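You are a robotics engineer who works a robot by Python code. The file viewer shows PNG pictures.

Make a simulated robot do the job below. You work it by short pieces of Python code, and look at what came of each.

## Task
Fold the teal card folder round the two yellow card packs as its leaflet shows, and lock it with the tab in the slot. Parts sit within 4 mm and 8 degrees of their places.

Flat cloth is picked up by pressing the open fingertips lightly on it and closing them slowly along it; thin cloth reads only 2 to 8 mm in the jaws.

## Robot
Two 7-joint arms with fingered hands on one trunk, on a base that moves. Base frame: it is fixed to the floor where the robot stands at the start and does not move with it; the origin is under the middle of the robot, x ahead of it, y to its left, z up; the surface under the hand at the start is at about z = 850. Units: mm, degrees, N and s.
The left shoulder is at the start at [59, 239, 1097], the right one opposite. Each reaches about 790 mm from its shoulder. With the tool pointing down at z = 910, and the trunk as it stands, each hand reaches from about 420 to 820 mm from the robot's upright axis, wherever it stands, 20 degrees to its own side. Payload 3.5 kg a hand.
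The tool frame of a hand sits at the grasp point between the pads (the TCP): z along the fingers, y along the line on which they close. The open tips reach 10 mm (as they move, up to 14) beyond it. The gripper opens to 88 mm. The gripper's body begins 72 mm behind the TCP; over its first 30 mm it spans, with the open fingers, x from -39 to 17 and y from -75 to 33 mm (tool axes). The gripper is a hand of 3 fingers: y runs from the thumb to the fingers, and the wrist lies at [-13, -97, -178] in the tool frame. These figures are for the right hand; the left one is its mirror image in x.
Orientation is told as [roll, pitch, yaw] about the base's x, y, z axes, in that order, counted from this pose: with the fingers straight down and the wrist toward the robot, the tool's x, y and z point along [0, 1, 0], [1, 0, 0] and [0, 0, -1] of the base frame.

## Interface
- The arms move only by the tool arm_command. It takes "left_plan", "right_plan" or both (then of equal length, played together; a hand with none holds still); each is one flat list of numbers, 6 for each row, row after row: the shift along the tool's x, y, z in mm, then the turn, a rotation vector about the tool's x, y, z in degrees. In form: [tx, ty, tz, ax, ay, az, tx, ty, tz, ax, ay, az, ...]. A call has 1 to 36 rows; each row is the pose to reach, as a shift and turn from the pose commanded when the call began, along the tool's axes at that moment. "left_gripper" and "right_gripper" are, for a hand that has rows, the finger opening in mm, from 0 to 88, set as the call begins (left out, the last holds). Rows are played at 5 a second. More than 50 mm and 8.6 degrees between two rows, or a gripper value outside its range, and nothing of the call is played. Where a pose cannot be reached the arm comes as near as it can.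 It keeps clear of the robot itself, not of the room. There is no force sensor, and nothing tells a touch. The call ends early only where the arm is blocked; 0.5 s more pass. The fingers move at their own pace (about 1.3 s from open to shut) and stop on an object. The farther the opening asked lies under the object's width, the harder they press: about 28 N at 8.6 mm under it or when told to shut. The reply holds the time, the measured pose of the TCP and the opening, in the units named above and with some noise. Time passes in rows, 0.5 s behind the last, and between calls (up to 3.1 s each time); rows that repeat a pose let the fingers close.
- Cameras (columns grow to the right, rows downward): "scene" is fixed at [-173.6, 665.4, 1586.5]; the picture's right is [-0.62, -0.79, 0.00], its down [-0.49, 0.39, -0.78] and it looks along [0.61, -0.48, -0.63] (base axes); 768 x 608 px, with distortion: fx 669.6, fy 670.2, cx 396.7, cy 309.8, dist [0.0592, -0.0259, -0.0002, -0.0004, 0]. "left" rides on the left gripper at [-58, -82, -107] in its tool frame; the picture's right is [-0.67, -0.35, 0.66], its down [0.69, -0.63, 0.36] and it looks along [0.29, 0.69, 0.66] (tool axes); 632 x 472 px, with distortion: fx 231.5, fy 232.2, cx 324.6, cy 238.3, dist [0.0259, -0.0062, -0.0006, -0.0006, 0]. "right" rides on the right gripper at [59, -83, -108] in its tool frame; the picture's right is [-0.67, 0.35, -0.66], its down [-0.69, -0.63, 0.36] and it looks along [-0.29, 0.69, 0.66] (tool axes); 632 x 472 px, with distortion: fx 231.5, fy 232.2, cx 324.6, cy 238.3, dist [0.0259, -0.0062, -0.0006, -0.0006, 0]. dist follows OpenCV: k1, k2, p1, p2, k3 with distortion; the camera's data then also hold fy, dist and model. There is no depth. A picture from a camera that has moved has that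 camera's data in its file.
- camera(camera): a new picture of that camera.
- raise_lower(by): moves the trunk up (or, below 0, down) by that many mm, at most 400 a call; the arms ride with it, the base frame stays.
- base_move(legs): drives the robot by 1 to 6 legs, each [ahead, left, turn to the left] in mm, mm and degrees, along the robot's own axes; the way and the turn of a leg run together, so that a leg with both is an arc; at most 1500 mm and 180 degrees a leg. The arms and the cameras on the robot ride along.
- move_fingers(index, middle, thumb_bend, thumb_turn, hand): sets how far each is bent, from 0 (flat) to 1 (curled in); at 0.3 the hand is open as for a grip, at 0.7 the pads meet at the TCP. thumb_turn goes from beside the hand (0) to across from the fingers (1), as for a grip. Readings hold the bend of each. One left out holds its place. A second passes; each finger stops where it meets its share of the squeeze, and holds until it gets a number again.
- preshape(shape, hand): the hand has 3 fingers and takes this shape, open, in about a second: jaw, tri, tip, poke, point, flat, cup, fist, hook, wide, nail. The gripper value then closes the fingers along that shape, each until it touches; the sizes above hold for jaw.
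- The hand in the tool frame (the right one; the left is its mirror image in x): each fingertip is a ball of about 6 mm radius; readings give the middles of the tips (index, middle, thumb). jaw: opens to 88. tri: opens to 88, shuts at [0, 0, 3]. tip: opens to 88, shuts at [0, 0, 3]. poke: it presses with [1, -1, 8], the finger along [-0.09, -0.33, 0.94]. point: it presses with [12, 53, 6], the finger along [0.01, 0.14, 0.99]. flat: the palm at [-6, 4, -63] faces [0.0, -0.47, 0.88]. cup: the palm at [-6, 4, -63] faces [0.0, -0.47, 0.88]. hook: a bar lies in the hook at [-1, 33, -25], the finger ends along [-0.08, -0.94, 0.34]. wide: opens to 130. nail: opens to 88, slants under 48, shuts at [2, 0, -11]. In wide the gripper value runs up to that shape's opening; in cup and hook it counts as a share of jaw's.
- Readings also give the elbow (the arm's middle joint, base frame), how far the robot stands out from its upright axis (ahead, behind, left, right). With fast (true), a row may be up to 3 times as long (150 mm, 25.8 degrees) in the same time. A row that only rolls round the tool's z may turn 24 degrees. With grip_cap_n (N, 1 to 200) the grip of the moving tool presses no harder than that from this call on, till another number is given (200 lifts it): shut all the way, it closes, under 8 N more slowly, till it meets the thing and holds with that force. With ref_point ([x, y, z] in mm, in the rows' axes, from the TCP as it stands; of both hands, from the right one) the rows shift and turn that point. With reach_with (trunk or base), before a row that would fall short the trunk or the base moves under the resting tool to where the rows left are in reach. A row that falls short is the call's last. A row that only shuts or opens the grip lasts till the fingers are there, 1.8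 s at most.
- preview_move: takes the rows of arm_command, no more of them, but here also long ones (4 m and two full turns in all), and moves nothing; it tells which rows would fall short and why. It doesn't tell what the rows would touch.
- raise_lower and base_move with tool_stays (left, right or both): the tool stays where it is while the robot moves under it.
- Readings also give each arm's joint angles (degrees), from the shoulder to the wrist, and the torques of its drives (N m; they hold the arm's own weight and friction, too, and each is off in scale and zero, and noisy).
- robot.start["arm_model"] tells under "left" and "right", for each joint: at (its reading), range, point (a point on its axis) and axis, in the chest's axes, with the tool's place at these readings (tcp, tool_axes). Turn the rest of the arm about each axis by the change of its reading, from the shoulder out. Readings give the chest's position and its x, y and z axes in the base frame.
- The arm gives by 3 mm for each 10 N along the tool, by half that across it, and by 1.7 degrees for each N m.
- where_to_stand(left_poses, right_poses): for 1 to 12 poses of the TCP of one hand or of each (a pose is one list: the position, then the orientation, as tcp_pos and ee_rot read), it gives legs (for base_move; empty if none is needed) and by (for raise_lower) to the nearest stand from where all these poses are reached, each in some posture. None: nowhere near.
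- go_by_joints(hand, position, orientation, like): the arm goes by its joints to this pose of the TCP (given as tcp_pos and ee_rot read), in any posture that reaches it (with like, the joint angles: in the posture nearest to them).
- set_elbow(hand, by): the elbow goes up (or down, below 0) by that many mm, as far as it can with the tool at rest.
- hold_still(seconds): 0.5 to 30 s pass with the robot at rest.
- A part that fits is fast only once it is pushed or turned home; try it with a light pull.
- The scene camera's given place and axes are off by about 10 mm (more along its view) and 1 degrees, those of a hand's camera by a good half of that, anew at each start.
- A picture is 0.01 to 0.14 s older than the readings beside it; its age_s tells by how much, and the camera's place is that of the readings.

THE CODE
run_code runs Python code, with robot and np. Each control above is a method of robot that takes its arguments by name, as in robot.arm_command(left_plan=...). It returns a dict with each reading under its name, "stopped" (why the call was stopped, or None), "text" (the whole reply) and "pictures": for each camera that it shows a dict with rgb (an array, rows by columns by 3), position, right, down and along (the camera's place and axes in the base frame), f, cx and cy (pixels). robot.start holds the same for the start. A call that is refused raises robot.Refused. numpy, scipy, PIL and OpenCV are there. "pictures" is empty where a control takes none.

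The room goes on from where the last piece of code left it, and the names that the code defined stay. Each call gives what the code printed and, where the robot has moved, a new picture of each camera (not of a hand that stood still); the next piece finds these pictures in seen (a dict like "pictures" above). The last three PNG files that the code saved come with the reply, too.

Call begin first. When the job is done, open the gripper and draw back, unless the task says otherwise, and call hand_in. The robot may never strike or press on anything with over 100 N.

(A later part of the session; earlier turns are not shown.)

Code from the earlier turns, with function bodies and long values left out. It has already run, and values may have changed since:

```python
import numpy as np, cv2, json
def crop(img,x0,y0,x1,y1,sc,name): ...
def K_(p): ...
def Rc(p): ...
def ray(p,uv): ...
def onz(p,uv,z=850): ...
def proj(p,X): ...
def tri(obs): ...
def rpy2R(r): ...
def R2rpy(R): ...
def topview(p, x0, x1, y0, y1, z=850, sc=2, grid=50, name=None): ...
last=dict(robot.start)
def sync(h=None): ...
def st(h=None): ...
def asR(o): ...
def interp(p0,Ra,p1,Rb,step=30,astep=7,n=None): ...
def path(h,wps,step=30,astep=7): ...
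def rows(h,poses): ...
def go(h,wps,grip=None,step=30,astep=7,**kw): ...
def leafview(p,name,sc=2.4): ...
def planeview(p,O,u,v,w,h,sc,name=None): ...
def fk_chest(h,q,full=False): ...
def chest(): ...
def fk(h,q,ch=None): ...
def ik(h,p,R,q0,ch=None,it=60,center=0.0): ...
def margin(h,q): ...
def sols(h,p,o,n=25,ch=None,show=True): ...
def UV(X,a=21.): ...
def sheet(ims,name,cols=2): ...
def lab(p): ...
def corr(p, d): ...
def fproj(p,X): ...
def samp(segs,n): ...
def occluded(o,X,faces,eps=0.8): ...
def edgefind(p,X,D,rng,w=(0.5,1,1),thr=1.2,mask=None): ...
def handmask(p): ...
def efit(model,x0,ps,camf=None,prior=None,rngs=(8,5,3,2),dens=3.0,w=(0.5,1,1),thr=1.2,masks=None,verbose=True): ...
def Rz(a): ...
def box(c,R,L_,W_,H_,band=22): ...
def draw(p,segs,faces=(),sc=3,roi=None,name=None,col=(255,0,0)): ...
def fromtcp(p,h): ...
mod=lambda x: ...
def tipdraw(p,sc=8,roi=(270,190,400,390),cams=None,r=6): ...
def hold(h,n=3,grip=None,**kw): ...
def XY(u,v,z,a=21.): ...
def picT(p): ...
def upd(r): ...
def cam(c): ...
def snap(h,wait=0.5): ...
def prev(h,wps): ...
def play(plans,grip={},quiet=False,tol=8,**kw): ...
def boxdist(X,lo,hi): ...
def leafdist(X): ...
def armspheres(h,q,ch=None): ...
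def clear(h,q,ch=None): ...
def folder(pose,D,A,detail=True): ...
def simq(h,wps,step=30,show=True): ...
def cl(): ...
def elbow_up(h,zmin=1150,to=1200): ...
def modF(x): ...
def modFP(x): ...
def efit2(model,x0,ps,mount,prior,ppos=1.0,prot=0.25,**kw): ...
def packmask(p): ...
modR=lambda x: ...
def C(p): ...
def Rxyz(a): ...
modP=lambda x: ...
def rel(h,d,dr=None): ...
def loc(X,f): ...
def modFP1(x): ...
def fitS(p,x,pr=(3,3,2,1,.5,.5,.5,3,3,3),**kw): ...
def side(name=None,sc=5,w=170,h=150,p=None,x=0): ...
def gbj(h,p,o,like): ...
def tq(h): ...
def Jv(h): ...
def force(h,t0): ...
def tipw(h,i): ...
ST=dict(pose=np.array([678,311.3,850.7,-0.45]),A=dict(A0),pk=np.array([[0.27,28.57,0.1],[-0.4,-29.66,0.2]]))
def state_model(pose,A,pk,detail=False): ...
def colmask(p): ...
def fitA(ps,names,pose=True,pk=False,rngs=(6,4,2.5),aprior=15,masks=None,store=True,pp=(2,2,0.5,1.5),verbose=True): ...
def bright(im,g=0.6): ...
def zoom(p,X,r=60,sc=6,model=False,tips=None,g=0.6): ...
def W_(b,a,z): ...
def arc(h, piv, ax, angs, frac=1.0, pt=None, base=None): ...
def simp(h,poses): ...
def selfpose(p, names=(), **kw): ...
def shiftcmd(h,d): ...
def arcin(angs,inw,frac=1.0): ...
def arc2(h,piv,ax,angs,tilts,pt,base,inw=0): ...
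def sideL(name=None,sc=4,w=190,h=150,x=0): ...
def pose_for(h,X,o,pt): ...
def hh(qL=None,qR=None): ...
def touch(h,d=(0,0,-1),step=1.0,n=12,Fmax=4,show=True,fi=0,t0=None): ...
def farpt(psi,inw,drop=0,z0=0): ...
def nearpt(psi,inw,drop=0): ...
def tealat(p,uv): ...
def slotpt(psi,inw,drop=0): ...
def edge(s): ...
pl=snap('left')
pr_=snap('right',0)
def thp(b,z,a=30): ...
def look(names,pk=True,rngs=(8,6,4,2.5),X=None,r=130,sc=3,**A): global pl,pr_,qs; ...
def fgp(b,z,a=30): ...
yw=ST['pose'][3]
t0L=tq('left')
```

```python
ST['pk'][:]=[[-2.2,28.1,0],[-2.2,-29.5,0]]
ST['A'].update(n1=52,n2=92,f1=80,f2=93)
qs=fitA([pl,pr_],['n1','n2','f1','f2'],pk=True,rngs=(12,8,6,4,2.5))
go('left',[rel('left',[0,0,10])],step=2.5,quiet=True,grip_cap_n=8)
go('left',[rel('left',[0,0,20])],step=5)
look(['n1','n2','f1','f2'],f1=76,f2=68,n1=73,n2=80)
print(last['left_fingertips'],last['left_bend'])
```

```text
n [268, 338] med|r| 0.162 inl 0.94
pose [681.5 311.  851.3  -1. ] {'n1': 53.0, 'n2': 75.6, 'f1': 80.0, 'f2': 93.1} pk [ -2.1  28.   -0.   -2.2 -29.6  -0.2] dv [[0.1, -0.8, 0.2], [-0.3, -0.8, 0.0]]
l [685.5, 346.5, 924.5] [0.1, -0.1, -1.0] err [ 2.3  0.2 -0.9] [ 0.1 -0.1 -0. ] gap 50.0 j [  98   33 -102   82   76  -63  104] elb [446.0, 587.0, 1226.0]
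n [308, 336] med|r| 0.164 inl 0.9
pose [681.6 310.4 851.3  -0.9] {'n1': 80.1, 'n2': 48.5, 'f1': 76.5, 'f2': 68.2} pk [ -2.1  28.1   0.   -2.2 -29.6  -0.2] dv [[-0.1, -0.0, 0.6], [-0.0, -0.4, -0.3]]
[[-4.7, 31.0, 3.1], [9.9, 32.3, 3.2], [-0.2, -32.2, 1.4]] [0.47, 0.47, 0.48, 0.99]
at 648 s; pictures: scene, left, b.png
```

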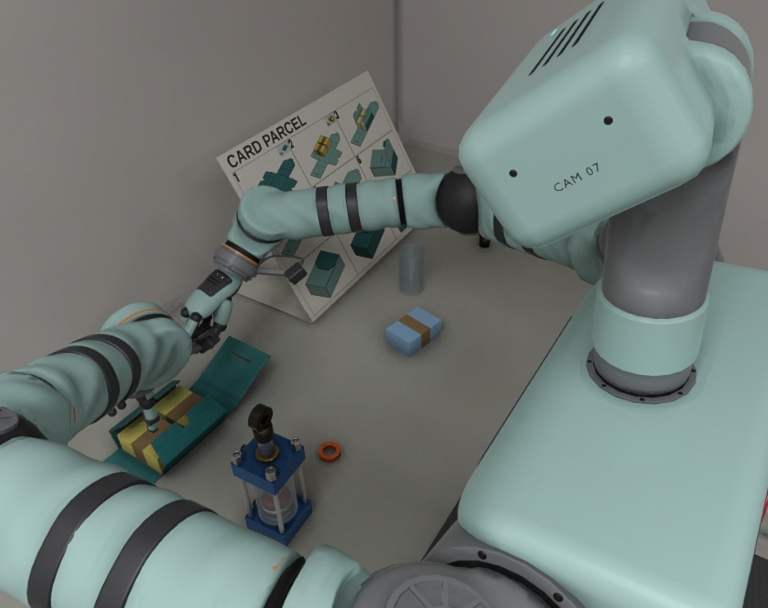

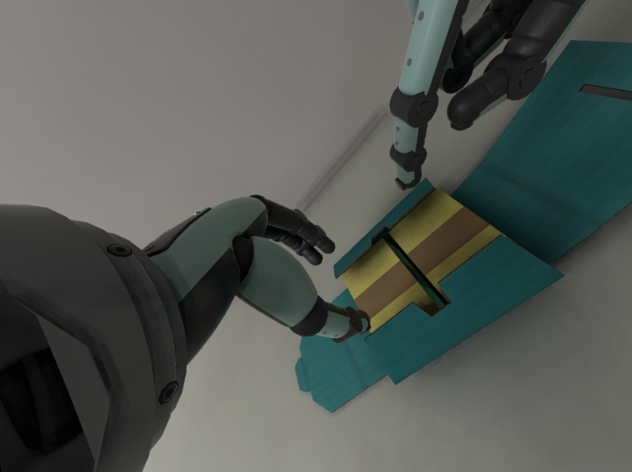

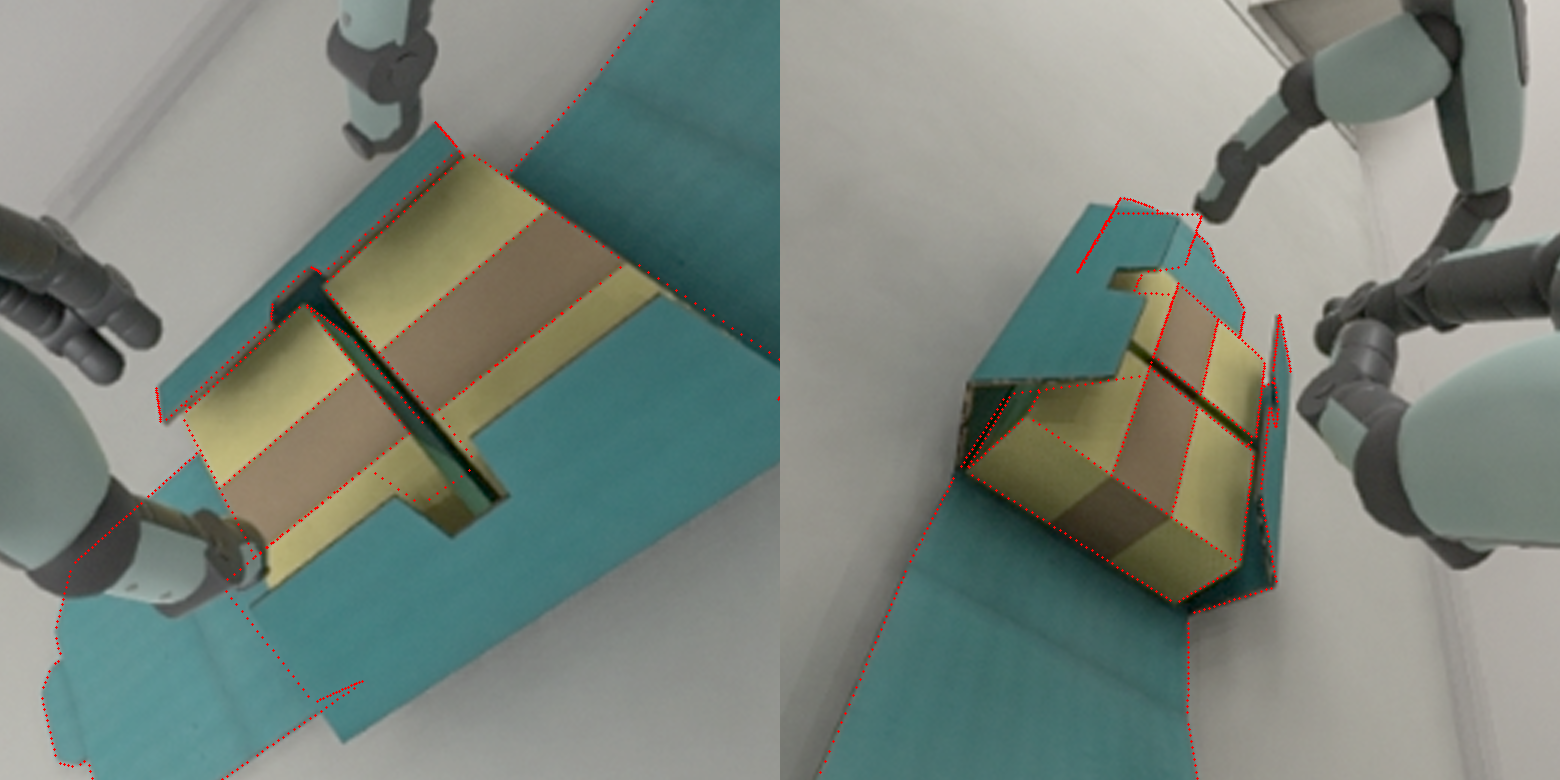

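```python
ST['A'].update(n1=61,n2=78)
qs=fitA([pl,pr_],['n1','n2','f1','f2'],pk=True,rngs=(8,6,4,2.5))
yw=ST['pose'][3]
hold('left',6,grip=100,grip_cap_n=25)
th=np.array(last['left_fingertips'][2]);print(last['left_fingertips'])
th=np.array([-0.2,np.clip(th[1],-57,-54),-1.4])
def ball(s,rho,r=6.75):
    A=ST['A'];sg=-1 if s=='n' else 1;a1,a2=np.radians([A[s+'1'],A[s+'1']+A[s+'2']])
    return sg*(42.15+33*np.cos(a1)+rho*np.cos(a2)+r*np.sin(a2)),33*np.sin(a1)+rho*np.sin(a2)-r*np.cos(a2)
b0,z0=ball('n',9);print(b0,z0)
go('left',[thp(b0-1,z0+22),thp(b0-1,z0+5)],step=6,quiet=True);hold('left',1,quiet=True);t0L=tq('left')
go('left',[thp(b0,z0-0.5),thp(-48.5,39),thp(-43.5,38.0),thp(-38.5,36.5)],step=1.5,quiet=True)
look(['n1','n2','f1','f2'],n1=89,n2=88)
print([loc(tipw('left',i),ST['pose']).round(1).tolist() for i in range(3)],edge('n'),edge('f'),force('left',t0L).round(1))
```

```text
n [326, 367] med|r| 0.177 inl 0.93
pose [681.7 310.2 851.2  -0.9] {'n1': 64.3, 'n2': 72.8, 'f1': 76.3, 'f2': 68.5} pk [ -2.1  28.1   0.   -2.2 -29.6  -0.2] dv [[-0.2, -0.1, 0.7], [-0.2, -0.3, -0.4]]
l [685.6, 346.5, 924.3] [0.1, -0.1, -1.0] err [ 2.4  0.2 -1.1] [ 0.1 -0.1 -0. ] gap 98.0 j [  98   33 -102   82   76  -63  104] elb [446.0, 587.0, 1226.0]
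[[-4.6, 53.4, 1.5], [8.8, 56.5, 0.6], [-0.7, -55.8, -2.1]]
-54.48164451825958 40.798707393606676
n [269, 343] med|r| 0.148 inl 0.9
pose [681.9 310.7 851.2  -1. ] {'n1': 90.2, 'n2': 91.1, 'f1': 76.7, 'f2': 67.9} pk [ -2.1  28.2   0.   -2.1 -29.5  -0.1] dv [[0.2, -0.3, 0.3], [-0.1, -0.6, -0.1]]
[[69.7, 25.7, 33.8], [73.5, 39.6, 34.0], [-38.8, 29.9, 37.3]] (np.float64(7.9), np.float64(32.2)) (np.float64(21.9), np.float64(51.9)) [-1.2  0.2  4.7]
at 657 s; pictures: scene, left, b.png
```

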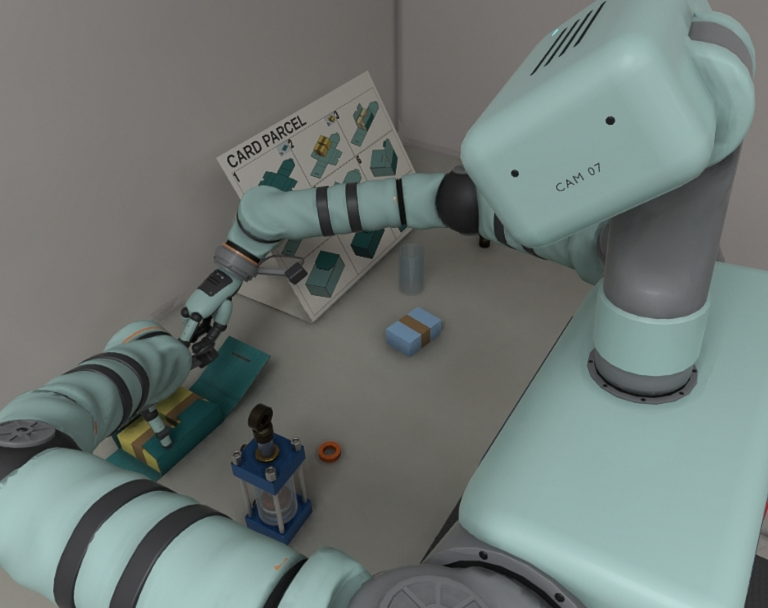

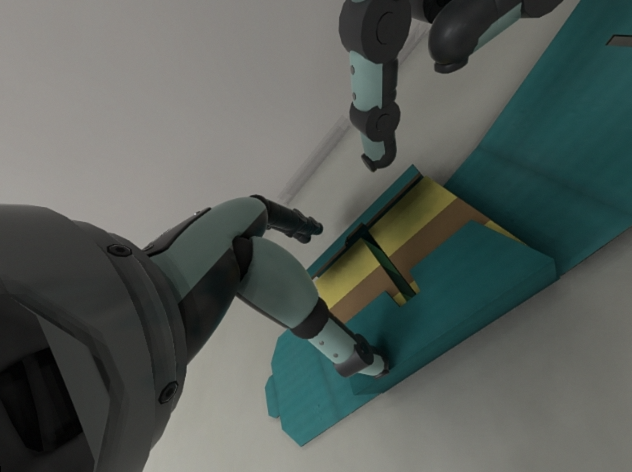

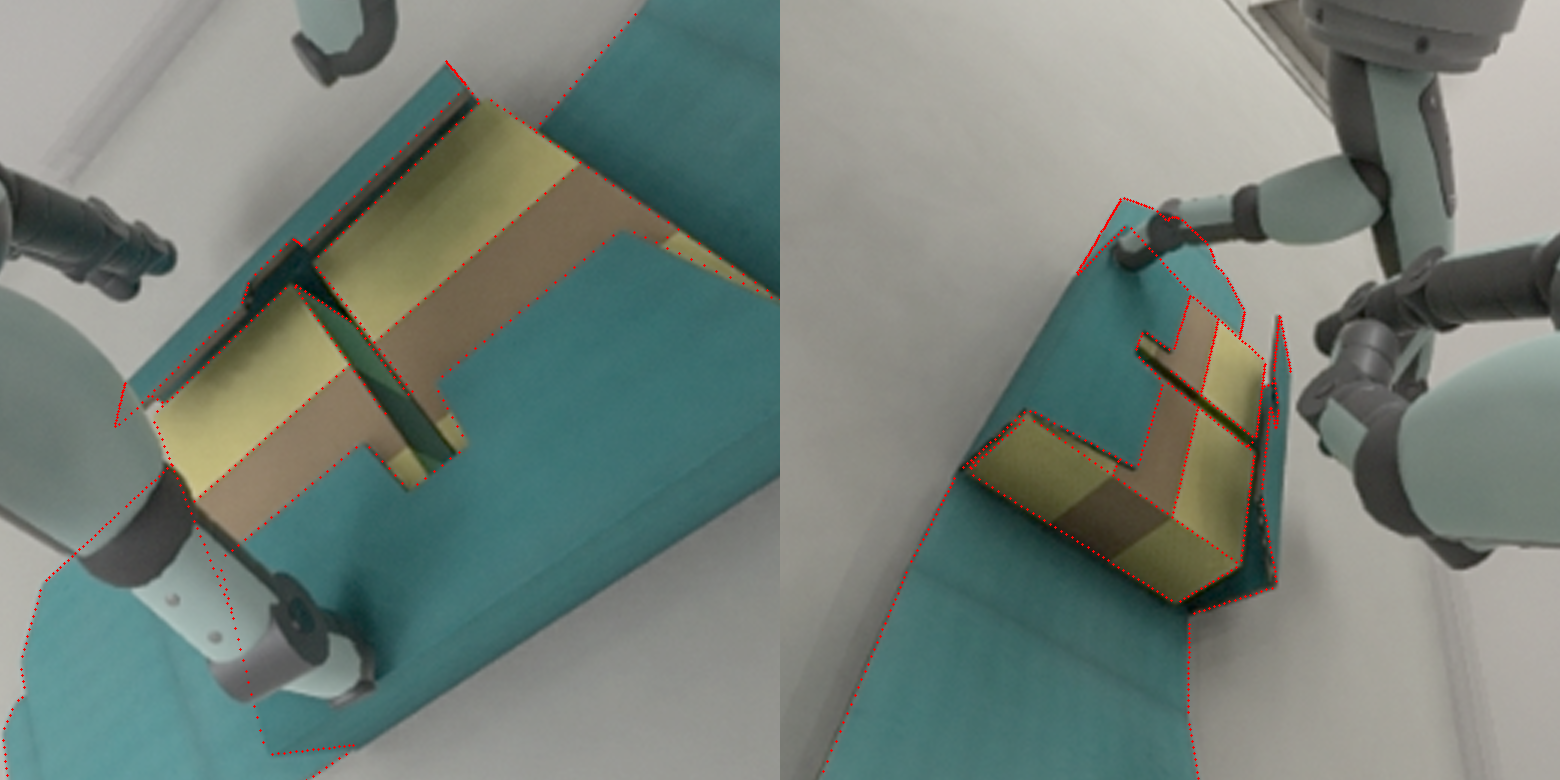

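```python
go('left',[thp(-38.2,33.5),thp(-35.2,33.3)],step=1.0)
ST['pk'][:,0]=0
look(['n1','n2','f1','f2'],n1=95,n2=87)
print([loc(tipw('left',i),ST['pose']).round(1).tolist() for i in range(3)],edge('n'),edge('f'),force('left',t0L).round(1))
```

```text
l [702.0, 341.0, 886.4] [0.0, 0.5, -1.0] err [-1.1  0.4  3.3] [ 0.   0.5 -0.1] gap 98.4 j [  93   28 -101   72   74  -59   98] elb [448.0, 565.0, 1192.0]
n [259, 351] med|r| 0.153 inl 0.92
pose [681.8 310.  851.3  -1. ] {'n1': 93.9, 'n2': 87.6, 'f1': 75.8, 'f2': 69.3} pk [ -0.5  28.2  -0.   -0.6 -29.5   0.1] dv [[0.2, -0.4, 0.7], [-0.4, -0.8, 0.2]]
[[74.5, 27.5, 34.7], [76.4, 40.4, 34.0], [-35.8, 31.6, 38.1]] (np.float64(5.7), np.float64(32.0)) (np.float64(22.1), np.float64(51.5)) [-3.5  1.2  7.9]
at 659 s; pictures: scene, b.png
```

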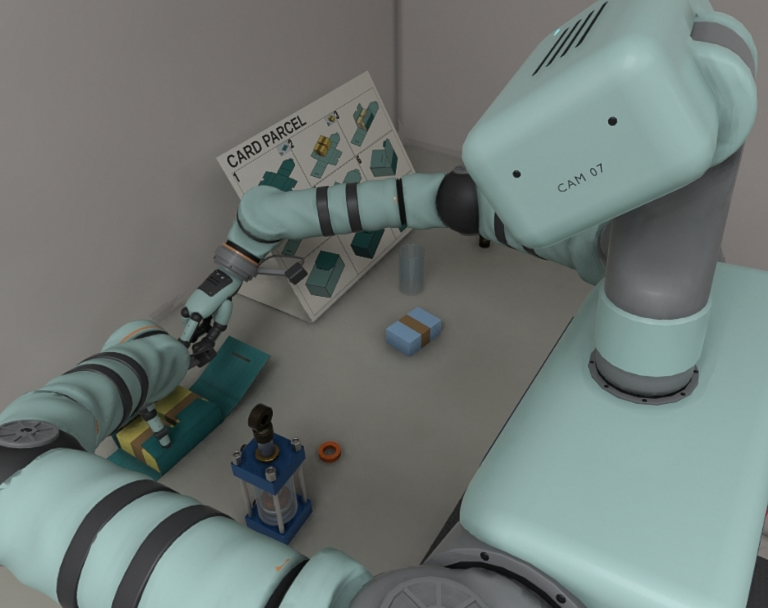

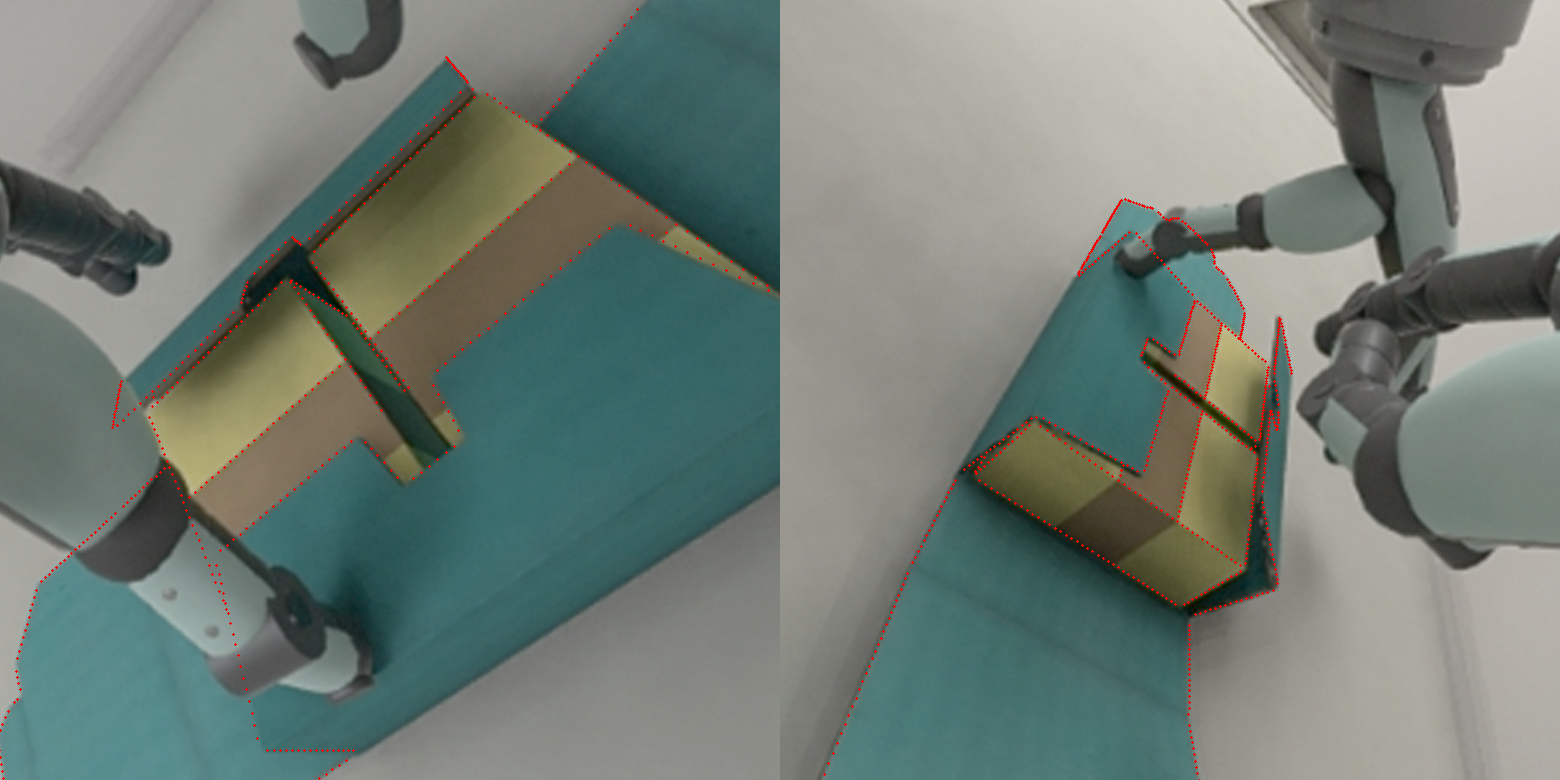

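```python
go('left',[thp(-34.4,33.3)],step=1.0,quiet=True)
upd(robot.hold_still(seconds=6))
go('left',[thp(-35,38),thp(-42,44),thp(-42,60)],step=2.5,quiet=True)
go('left',[(W_(-1,36,62),[0,0,yw])],step=8,quiet=True)
hold('left',4,grip=79,quiet=True)
hold('left',1,grip_cap_n=6,quiet=True)
go('left',[(W_(-1,36,49),[0,0,yw])],step=4)
look(['n1','n2','f1','f2'],n1=74,n2=73)
print(last['left_fingertips'],last['left_bend'])
print([loc(tipw('left',i),ST['pose']).round(1).tolist() for i in range(3)],ball('n',9),ball('f',9))
```

```text
l [682.3, 348.0, 900.1] [0.1, 0.0, -0.9] err [ 0.9  2.  -0.2] [ 0.1 -0.   0. ] gap 78.2 j [  95   32 -102   81   72  -62  105] elb [448.0, 582.0, 1209.0]
n [295, 341] med|r| 0.181 inl 0.89
pose [681.  309.2 851.3  -1.1] {'n1': 74.3, 'n2': 80.3, 'f1': 77.2, 'f2': 58.4} pk [  2.5  28.1  -0.    2.4 -29.5  -0.1] dv [[-0.1, -0.3, 0.4], [-0.1, -1.6, -0.0]]
[[-5.3, 44.7, 2.7], [8.9, 46.1, 2.5], [-0.1, -46.1, 3.4]] [0.34, 0.34, 0.34, 0.97]
[[45.3, 33.6, 46.3], [46.7, 47.8, 46.5], [-45.5, 38.6, 45.6]] (np.float64(-45.831413485860026), np.float64(41.72534322587124)) (np.float64(47.75551142331216), np.float64(43.29824867346288))
at 673 s; pictures: scene, left, b.png
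```

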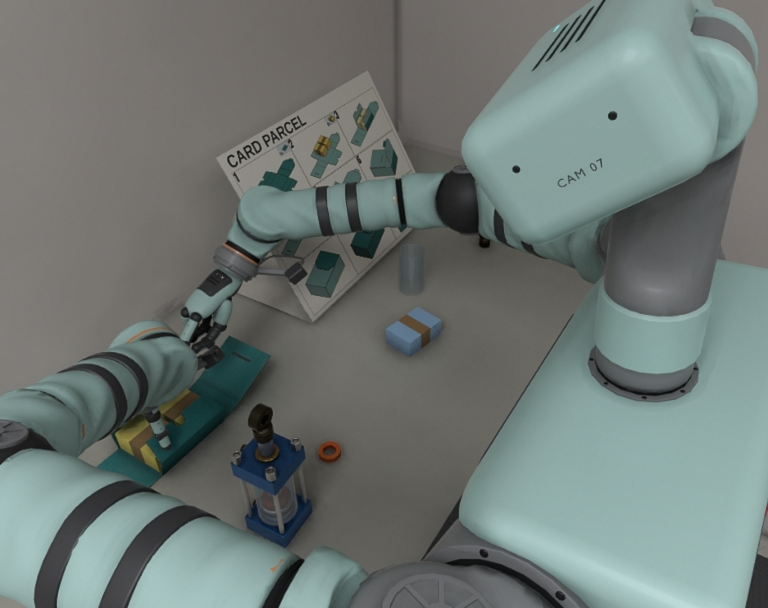

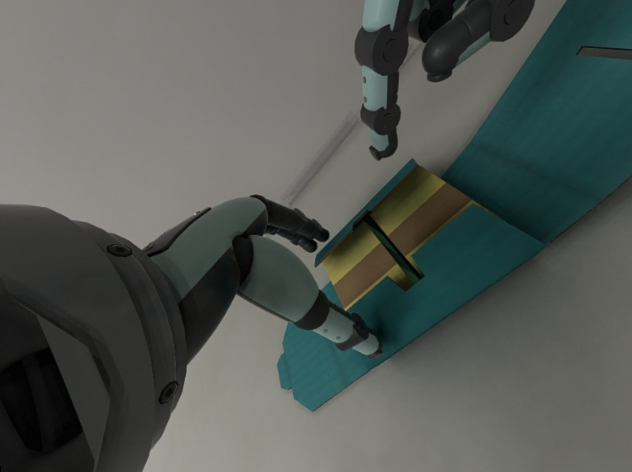

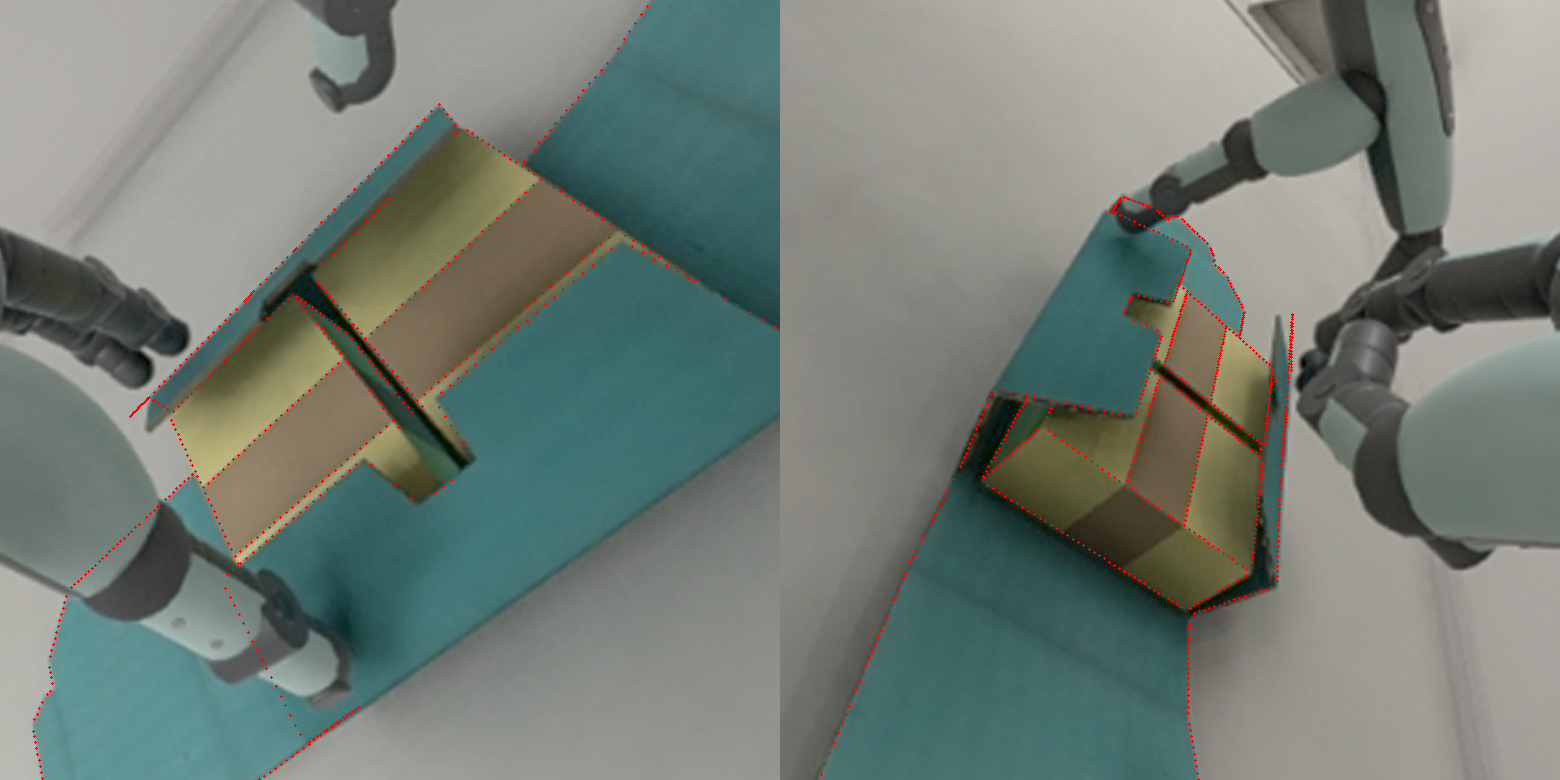

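```python
ST['A'].update(f1=76.5,f2=68)
yw=ST['pose'][3]
go('left',[(W_(-1,35.5,47.5),[0,0,yw])],step=4,quiet=True);hold('left',1,quiet=True);t0L=tq('left')
for z in (45,44,43,42,41,40,39):
    go('left',[(W_(-1,35.5,z),[0,0,yw])],quiet=True);hold('left',1,quiet=True);F=force('left',t0L);print(z,F.round(1),[loc(tipw('left',i),ST['pose']).round(1).tolist() for i in range(3)])
    if F[2]>3.2: break
zz=z
look(['n1','n2','f1','f2'],n1=74,n2=90,f1=77,f2=82)
```

```text
45 [-0.   0.1  0.5] [[45.7, 32.3, 41.8], [47.0, 46.5, 42.0], [-45.1, 37.4, 42.2]]
44 [0.  0.7 1.3] [[45.2, 32.8, 39.5], [45.4, 46.9, 40.4], [-46.5, 37.3, 40.3]]
43 [0.3 0.3 2.2] [[45.1, 32.4, 37.8], [43.7, 46.0, 39.2], [-46.4, 36.2, 39.8]]
42 [0.3 0.7 2.5] [[45.5, 31.7, 39.0], [42.5, 45.9, 38.2], [-44.3, 36.1, 38.9]]
41 [0.1 0.7 2.7] [[44.3, 31.7, 38.5], [42.5, 45.9, 38.2], [-44.3, 36.1, 38.9]]
40 [-0.5  0.1  5.1] [[45.7, 32.4, 38.3], [46.6, 44.7, 37.9], [-42.6, 36.2, 39.6]]
n [256, 352] med|r| 0.153 inl 0.93
pose [681.2 309.2 851.2  -0.7] {'n1': 82.6, 'n2': 89.2, 'f1': 80.4, 'f2': 72.6} pk [  2.5  28.2   0.1   2.4 -29.5   0. ] dv [[1.9, -0.1, -0.1], [0.6, -0.6, 0.1]]
at 683 s; pictures: scene, left, b.png
```

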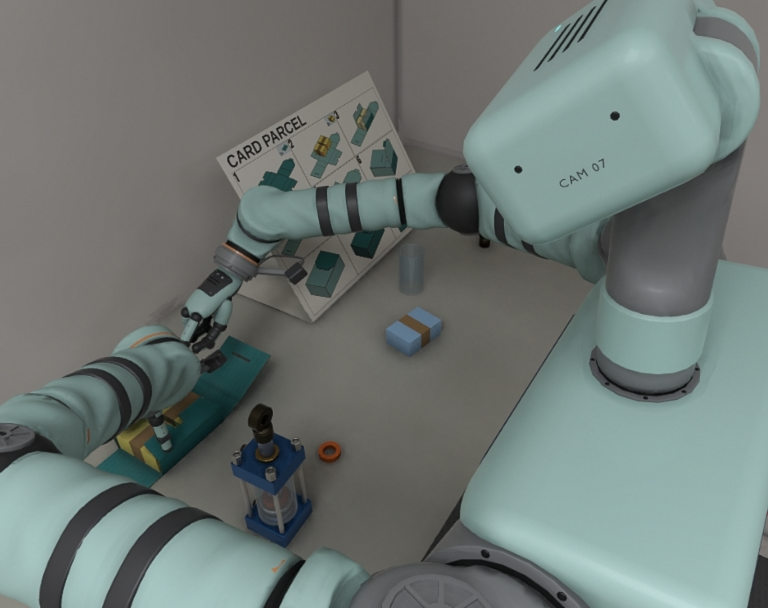

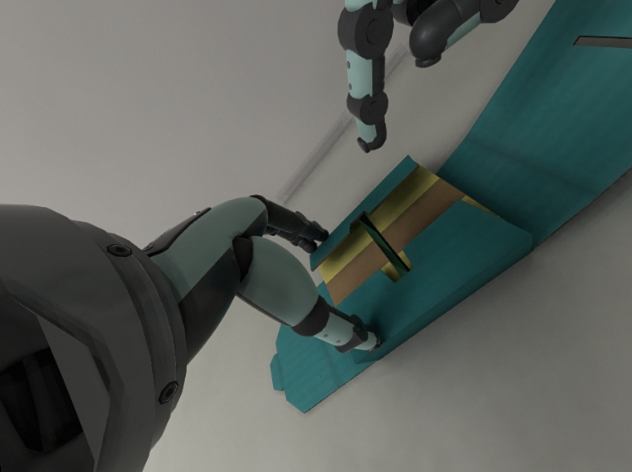

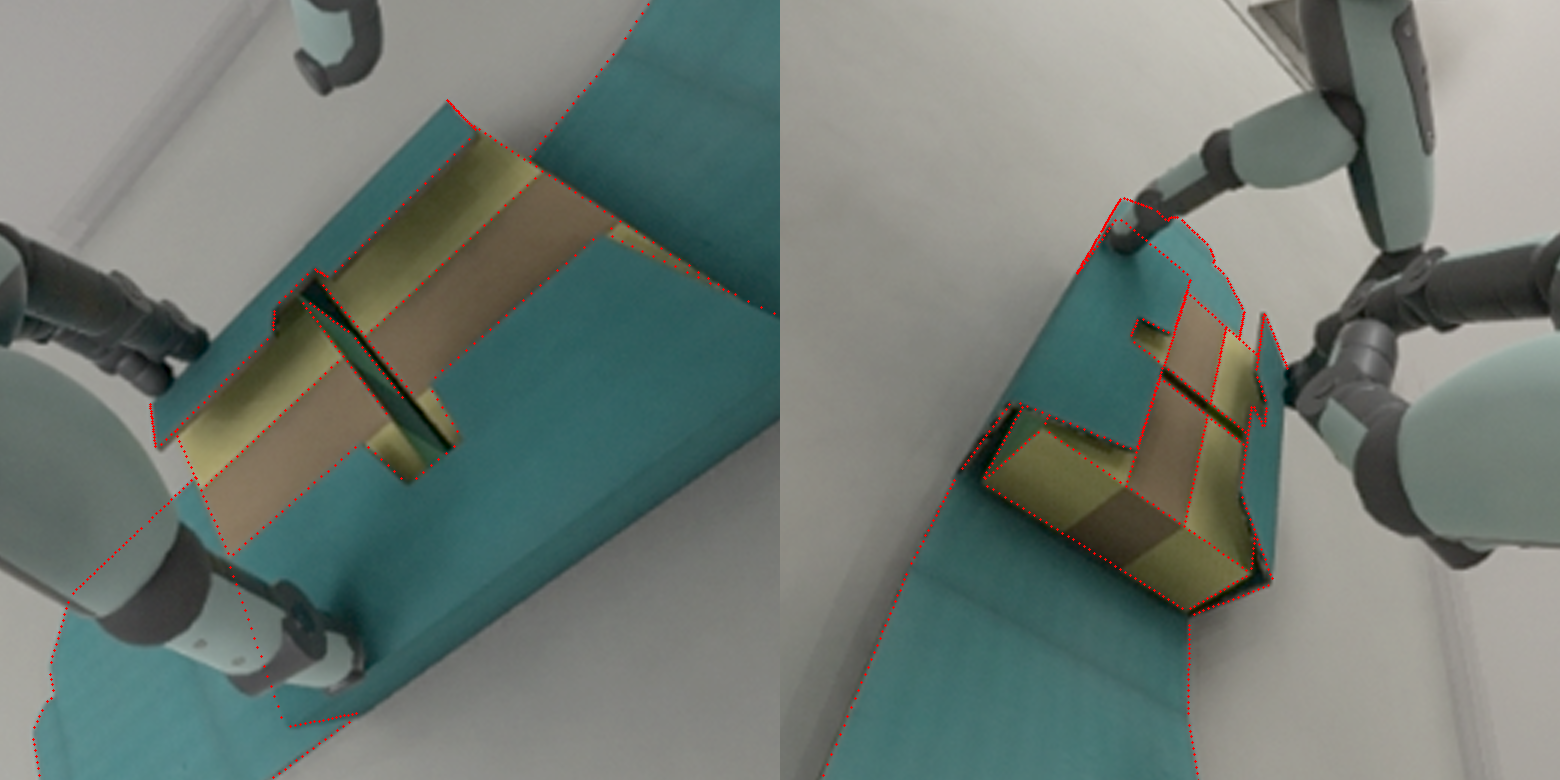

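```python
go('left',[(W_(-3,35.5,41),[0,0,yw])],step=0.7,grip=66,quiet=True);hold('left',3)
look(['n1','n2','f1','f2'],n1=88,n2=90,f1=90,f2=72)
print(force('left',t0L).round(1),[loc(tipw('left',i),ST['pose']).round(1).tolist() for i in range(3)],last['left_fingertips'])
```

```text
l [679.9, 345.7, 893.8] [0.1, -0.1, -0.9] err [1.3 1.  1.6] [ 0.1 -0.1  0.2] gap 65.2 j [  94   31 -102   81   71  -62  106] elb [447.0, 580.0, 1205.0]
n [230, 306] med|r| 0.162 inl 0.93
pose [681.  308.9 851.2  -0.8] {'n1': 94.1, 'n2': 84.1, 'f1': 96.2, 'f2': 70.6} pk [  3.4  28.3  -3.6   3.2 -29.4   0.3] dv [[1.7, 0.1, 0.5], [0.4, -0.4, -0.2]]
[-0.6  0.5  5.4] [[38.1, 31.1, 39.0], [37.3, 47.0, 39.9], [-39.3, 37.5, 39.8]] [[-5.6, 39.9, 4.0], [10.3, 39.1, 3.1], [0.6, -37.5, 3.0]]
at 686 s; pictures: scene, left, b.png
```

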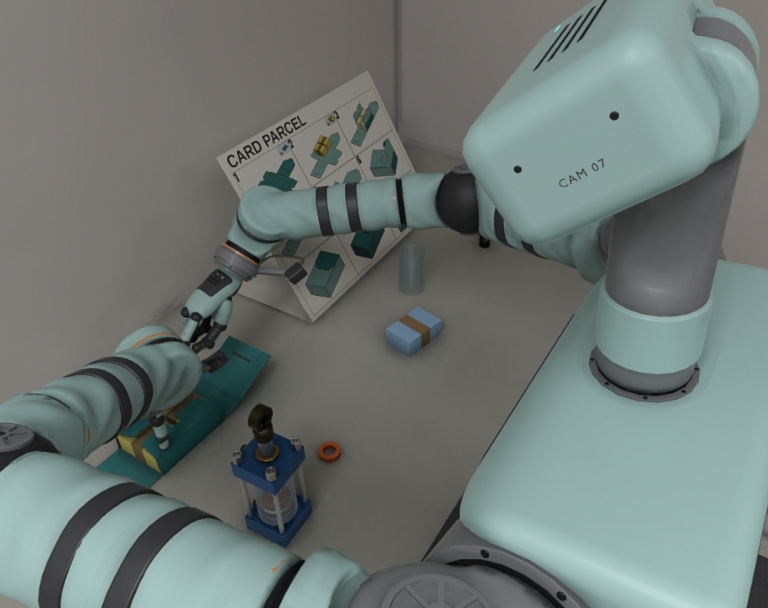

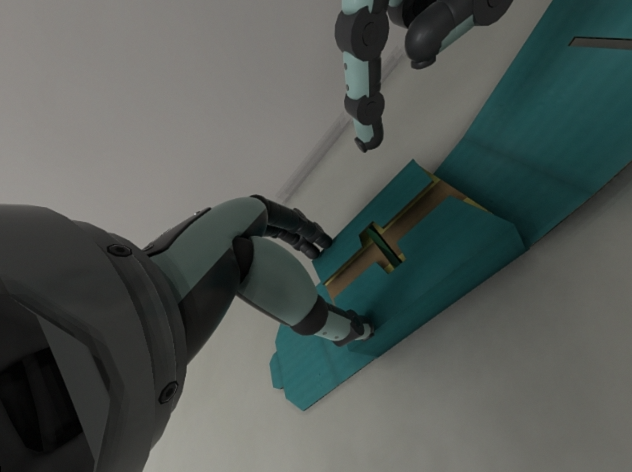

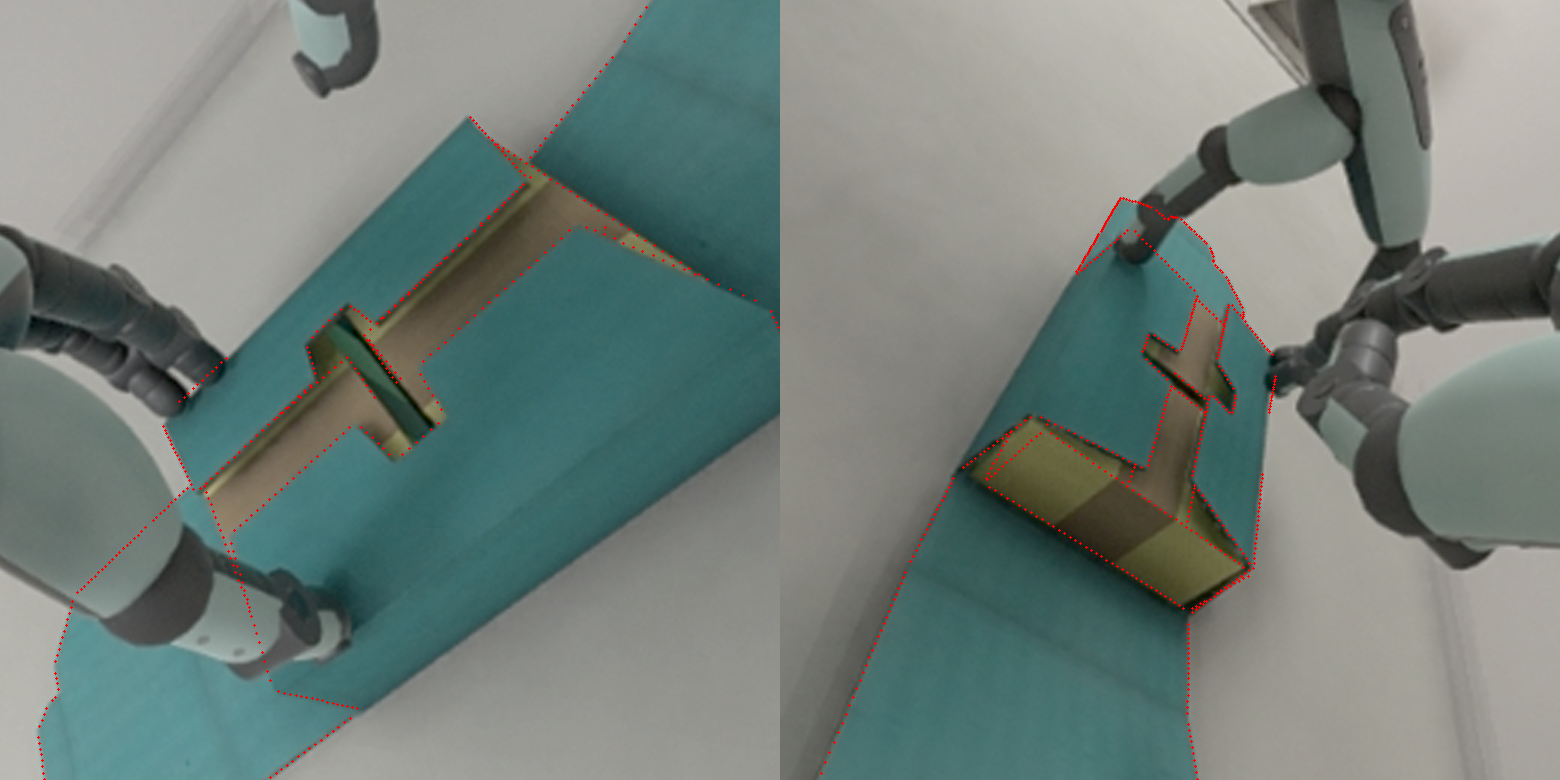

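```python
ST['pk'][:]=[[-0.7,28.1,0],[-0.7,-29.5,0]]
qs=fitA([pl,pr_],['n1','n2','f1','f2'],pk=True,rngs=(4,2.5))
go('left',[(W_(-4,35.5,41.6),[0,0,yw])],step=0.4,grip=56,quiet=True);hold('left',3)
look(['n1','n2','f1','f2'],n1=94,n2=86,f1=95,f2=80,rngs=(6,4,2.5))
print(force('left',t0L).round(1),[loc(tipw('left',i),ST['pose']).round(1).tolist() for i in range(3)],last['left_fingertips'])
```

```text
n [232, 310] med|r| 0.155 inl 0.91
pose [681.  308.8 851.2  -0.8] {'n1': 94.1, 'n2': 84.1, 'f1': 96.2, 'f2': 70.7} pk [  1.7  28.9  -5.5  -0.7 -29.4  -0.1] dv [[1.7, 0.1, 0.5], [0.4, -0.3, -0.2]]
l [678.4, 345.6, 893.3] [0.1, -0.1, -0.9] err [0.9 1.2 0.5] [ 0.1 -0.1  0.2] gap 61.7 j [  94   31 -102   81   71  -62  106] elb [452.0, 579.0, 1205.0]
n [229, 306] med|r| 0.152 inl 0.91
pose [680.6 308.8 851.2  -0.7] {'n1': 93.6, 'n2': 84.1, 'f1': 96.7, 'f2': 70.6} pk [  3.   28.3  -3.7  -1.  -29.4  -0.1] dv [[0.7, -0.2, 0.1], [0.4, -0.5, 0.2]]
[1.5 0.9 2.3] [[34.2, 31.8, 39.6], [35.9, 46.6, 39.3], [-37.5, 36.7, 39.3]] [[-4.7, 36.9, 2.6], [10.1, 38.5, 2.9], [-0.1, -34.9, 2.8]]
at 688 s; pictures: scene, b.png
```

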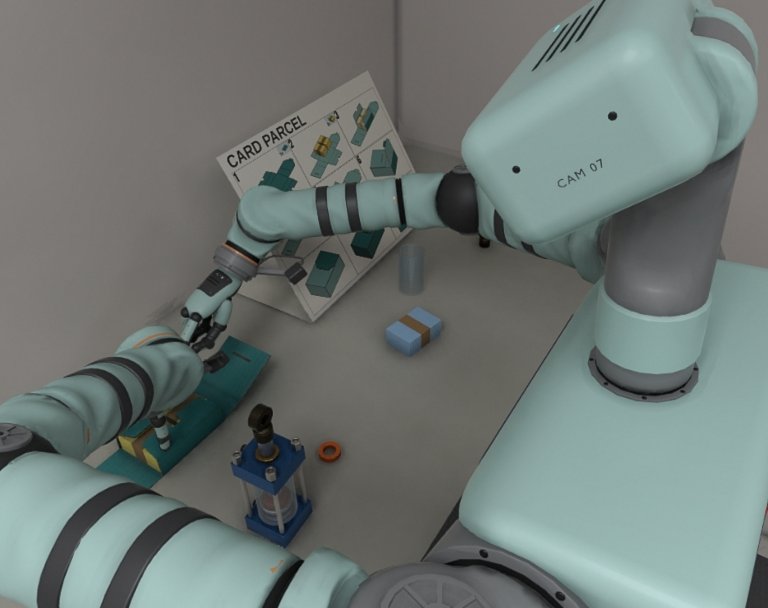

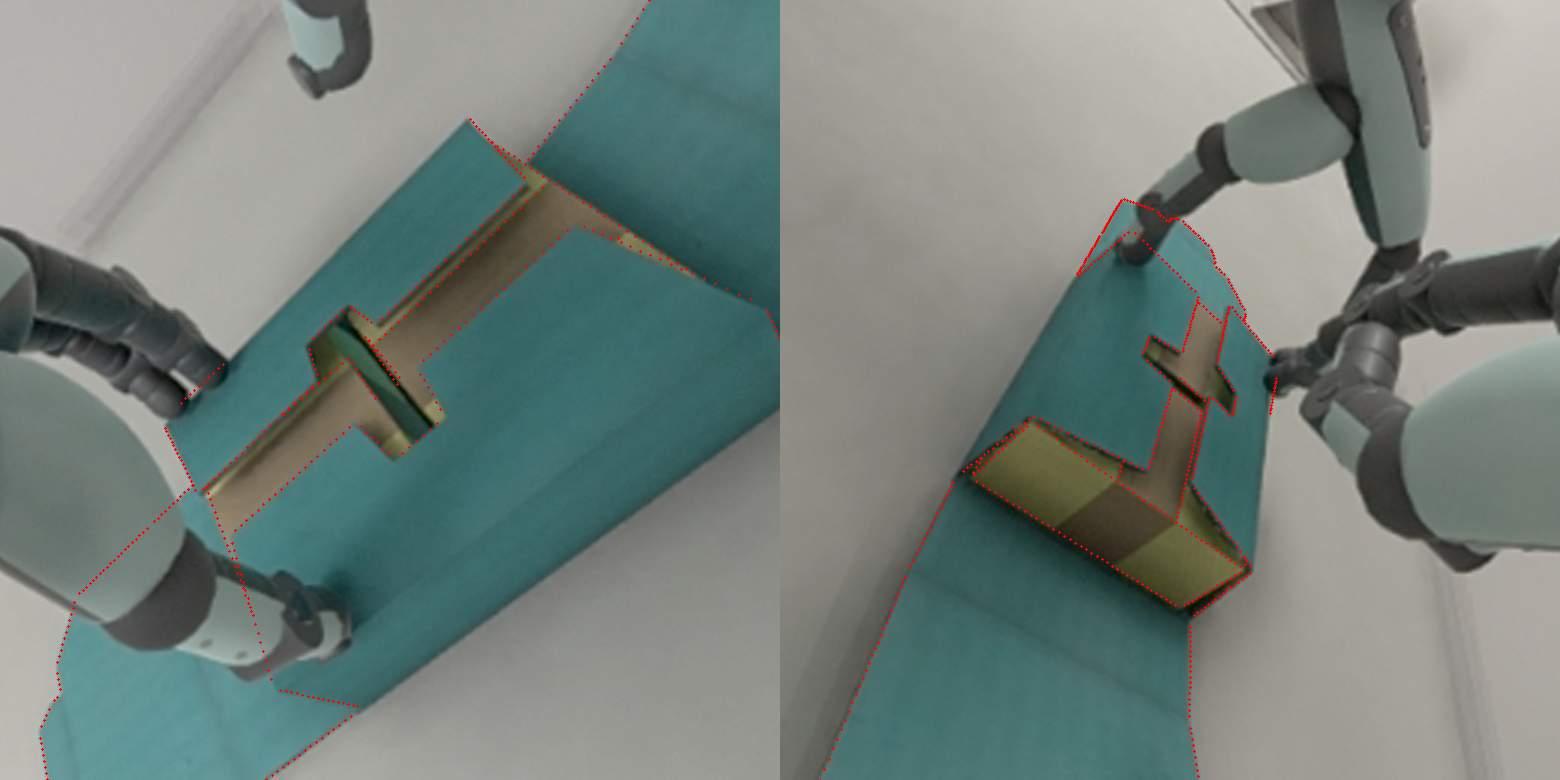

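```python
ST['pk'][:]=[[-1,28.1,0],[-1,-29.5,0]]
hold('left',3,grip=66,quiet=True)
go('left',[(W_(-3,35.5,47),[0,0,yw])],step=1.5,quiet=True)
go('left',[(W_(-2,35.5,62),[0,0,yw])],step=4,quiet=True)
hold('left',4,grip=80,quiet=True);hold('left',5,grip=68,quiet=True)
look(['n1','n2','f1','f2'],n1=74.5,n2=80,f1=76.5,f2=68,rngs=(6,4,2.5))
print([loc(tipw('left',i),ST['pose']).round(1).tolist() for i in range(3)],last['left_fingertips'],ball('n',14),ball('f',14))
```

```text
n [300, 344] med|r| 0.137 inl 0.94
pose [680.8 308.9 851.1  -0.7] {'n1': 74.2, 'n2': 80.0, 'f1': 77.1, 'f2': 67.2} pk [ -1.9  28.2  -0.   -2.  -29.4  -0.2] dv [[1.2, -0.3, -0.6], [0.8, -0.6, 0.4]]
[[38.5, 30.8, 58.6], [40.9, 45.6, 58.9], [-40.1, 37.9, 59.5]] [[-5.8, 38.9, 3.0], [9.0, 41.3, 2.7], [1.0, -39.7, 2.0]] (np.float64(-41.4251707258988), np.float64(43.917586369561654)) (np.float64(42.0815858844894), np.float64(45.82296229739831))
at 696 s; pictures: scene, left, b.png
```

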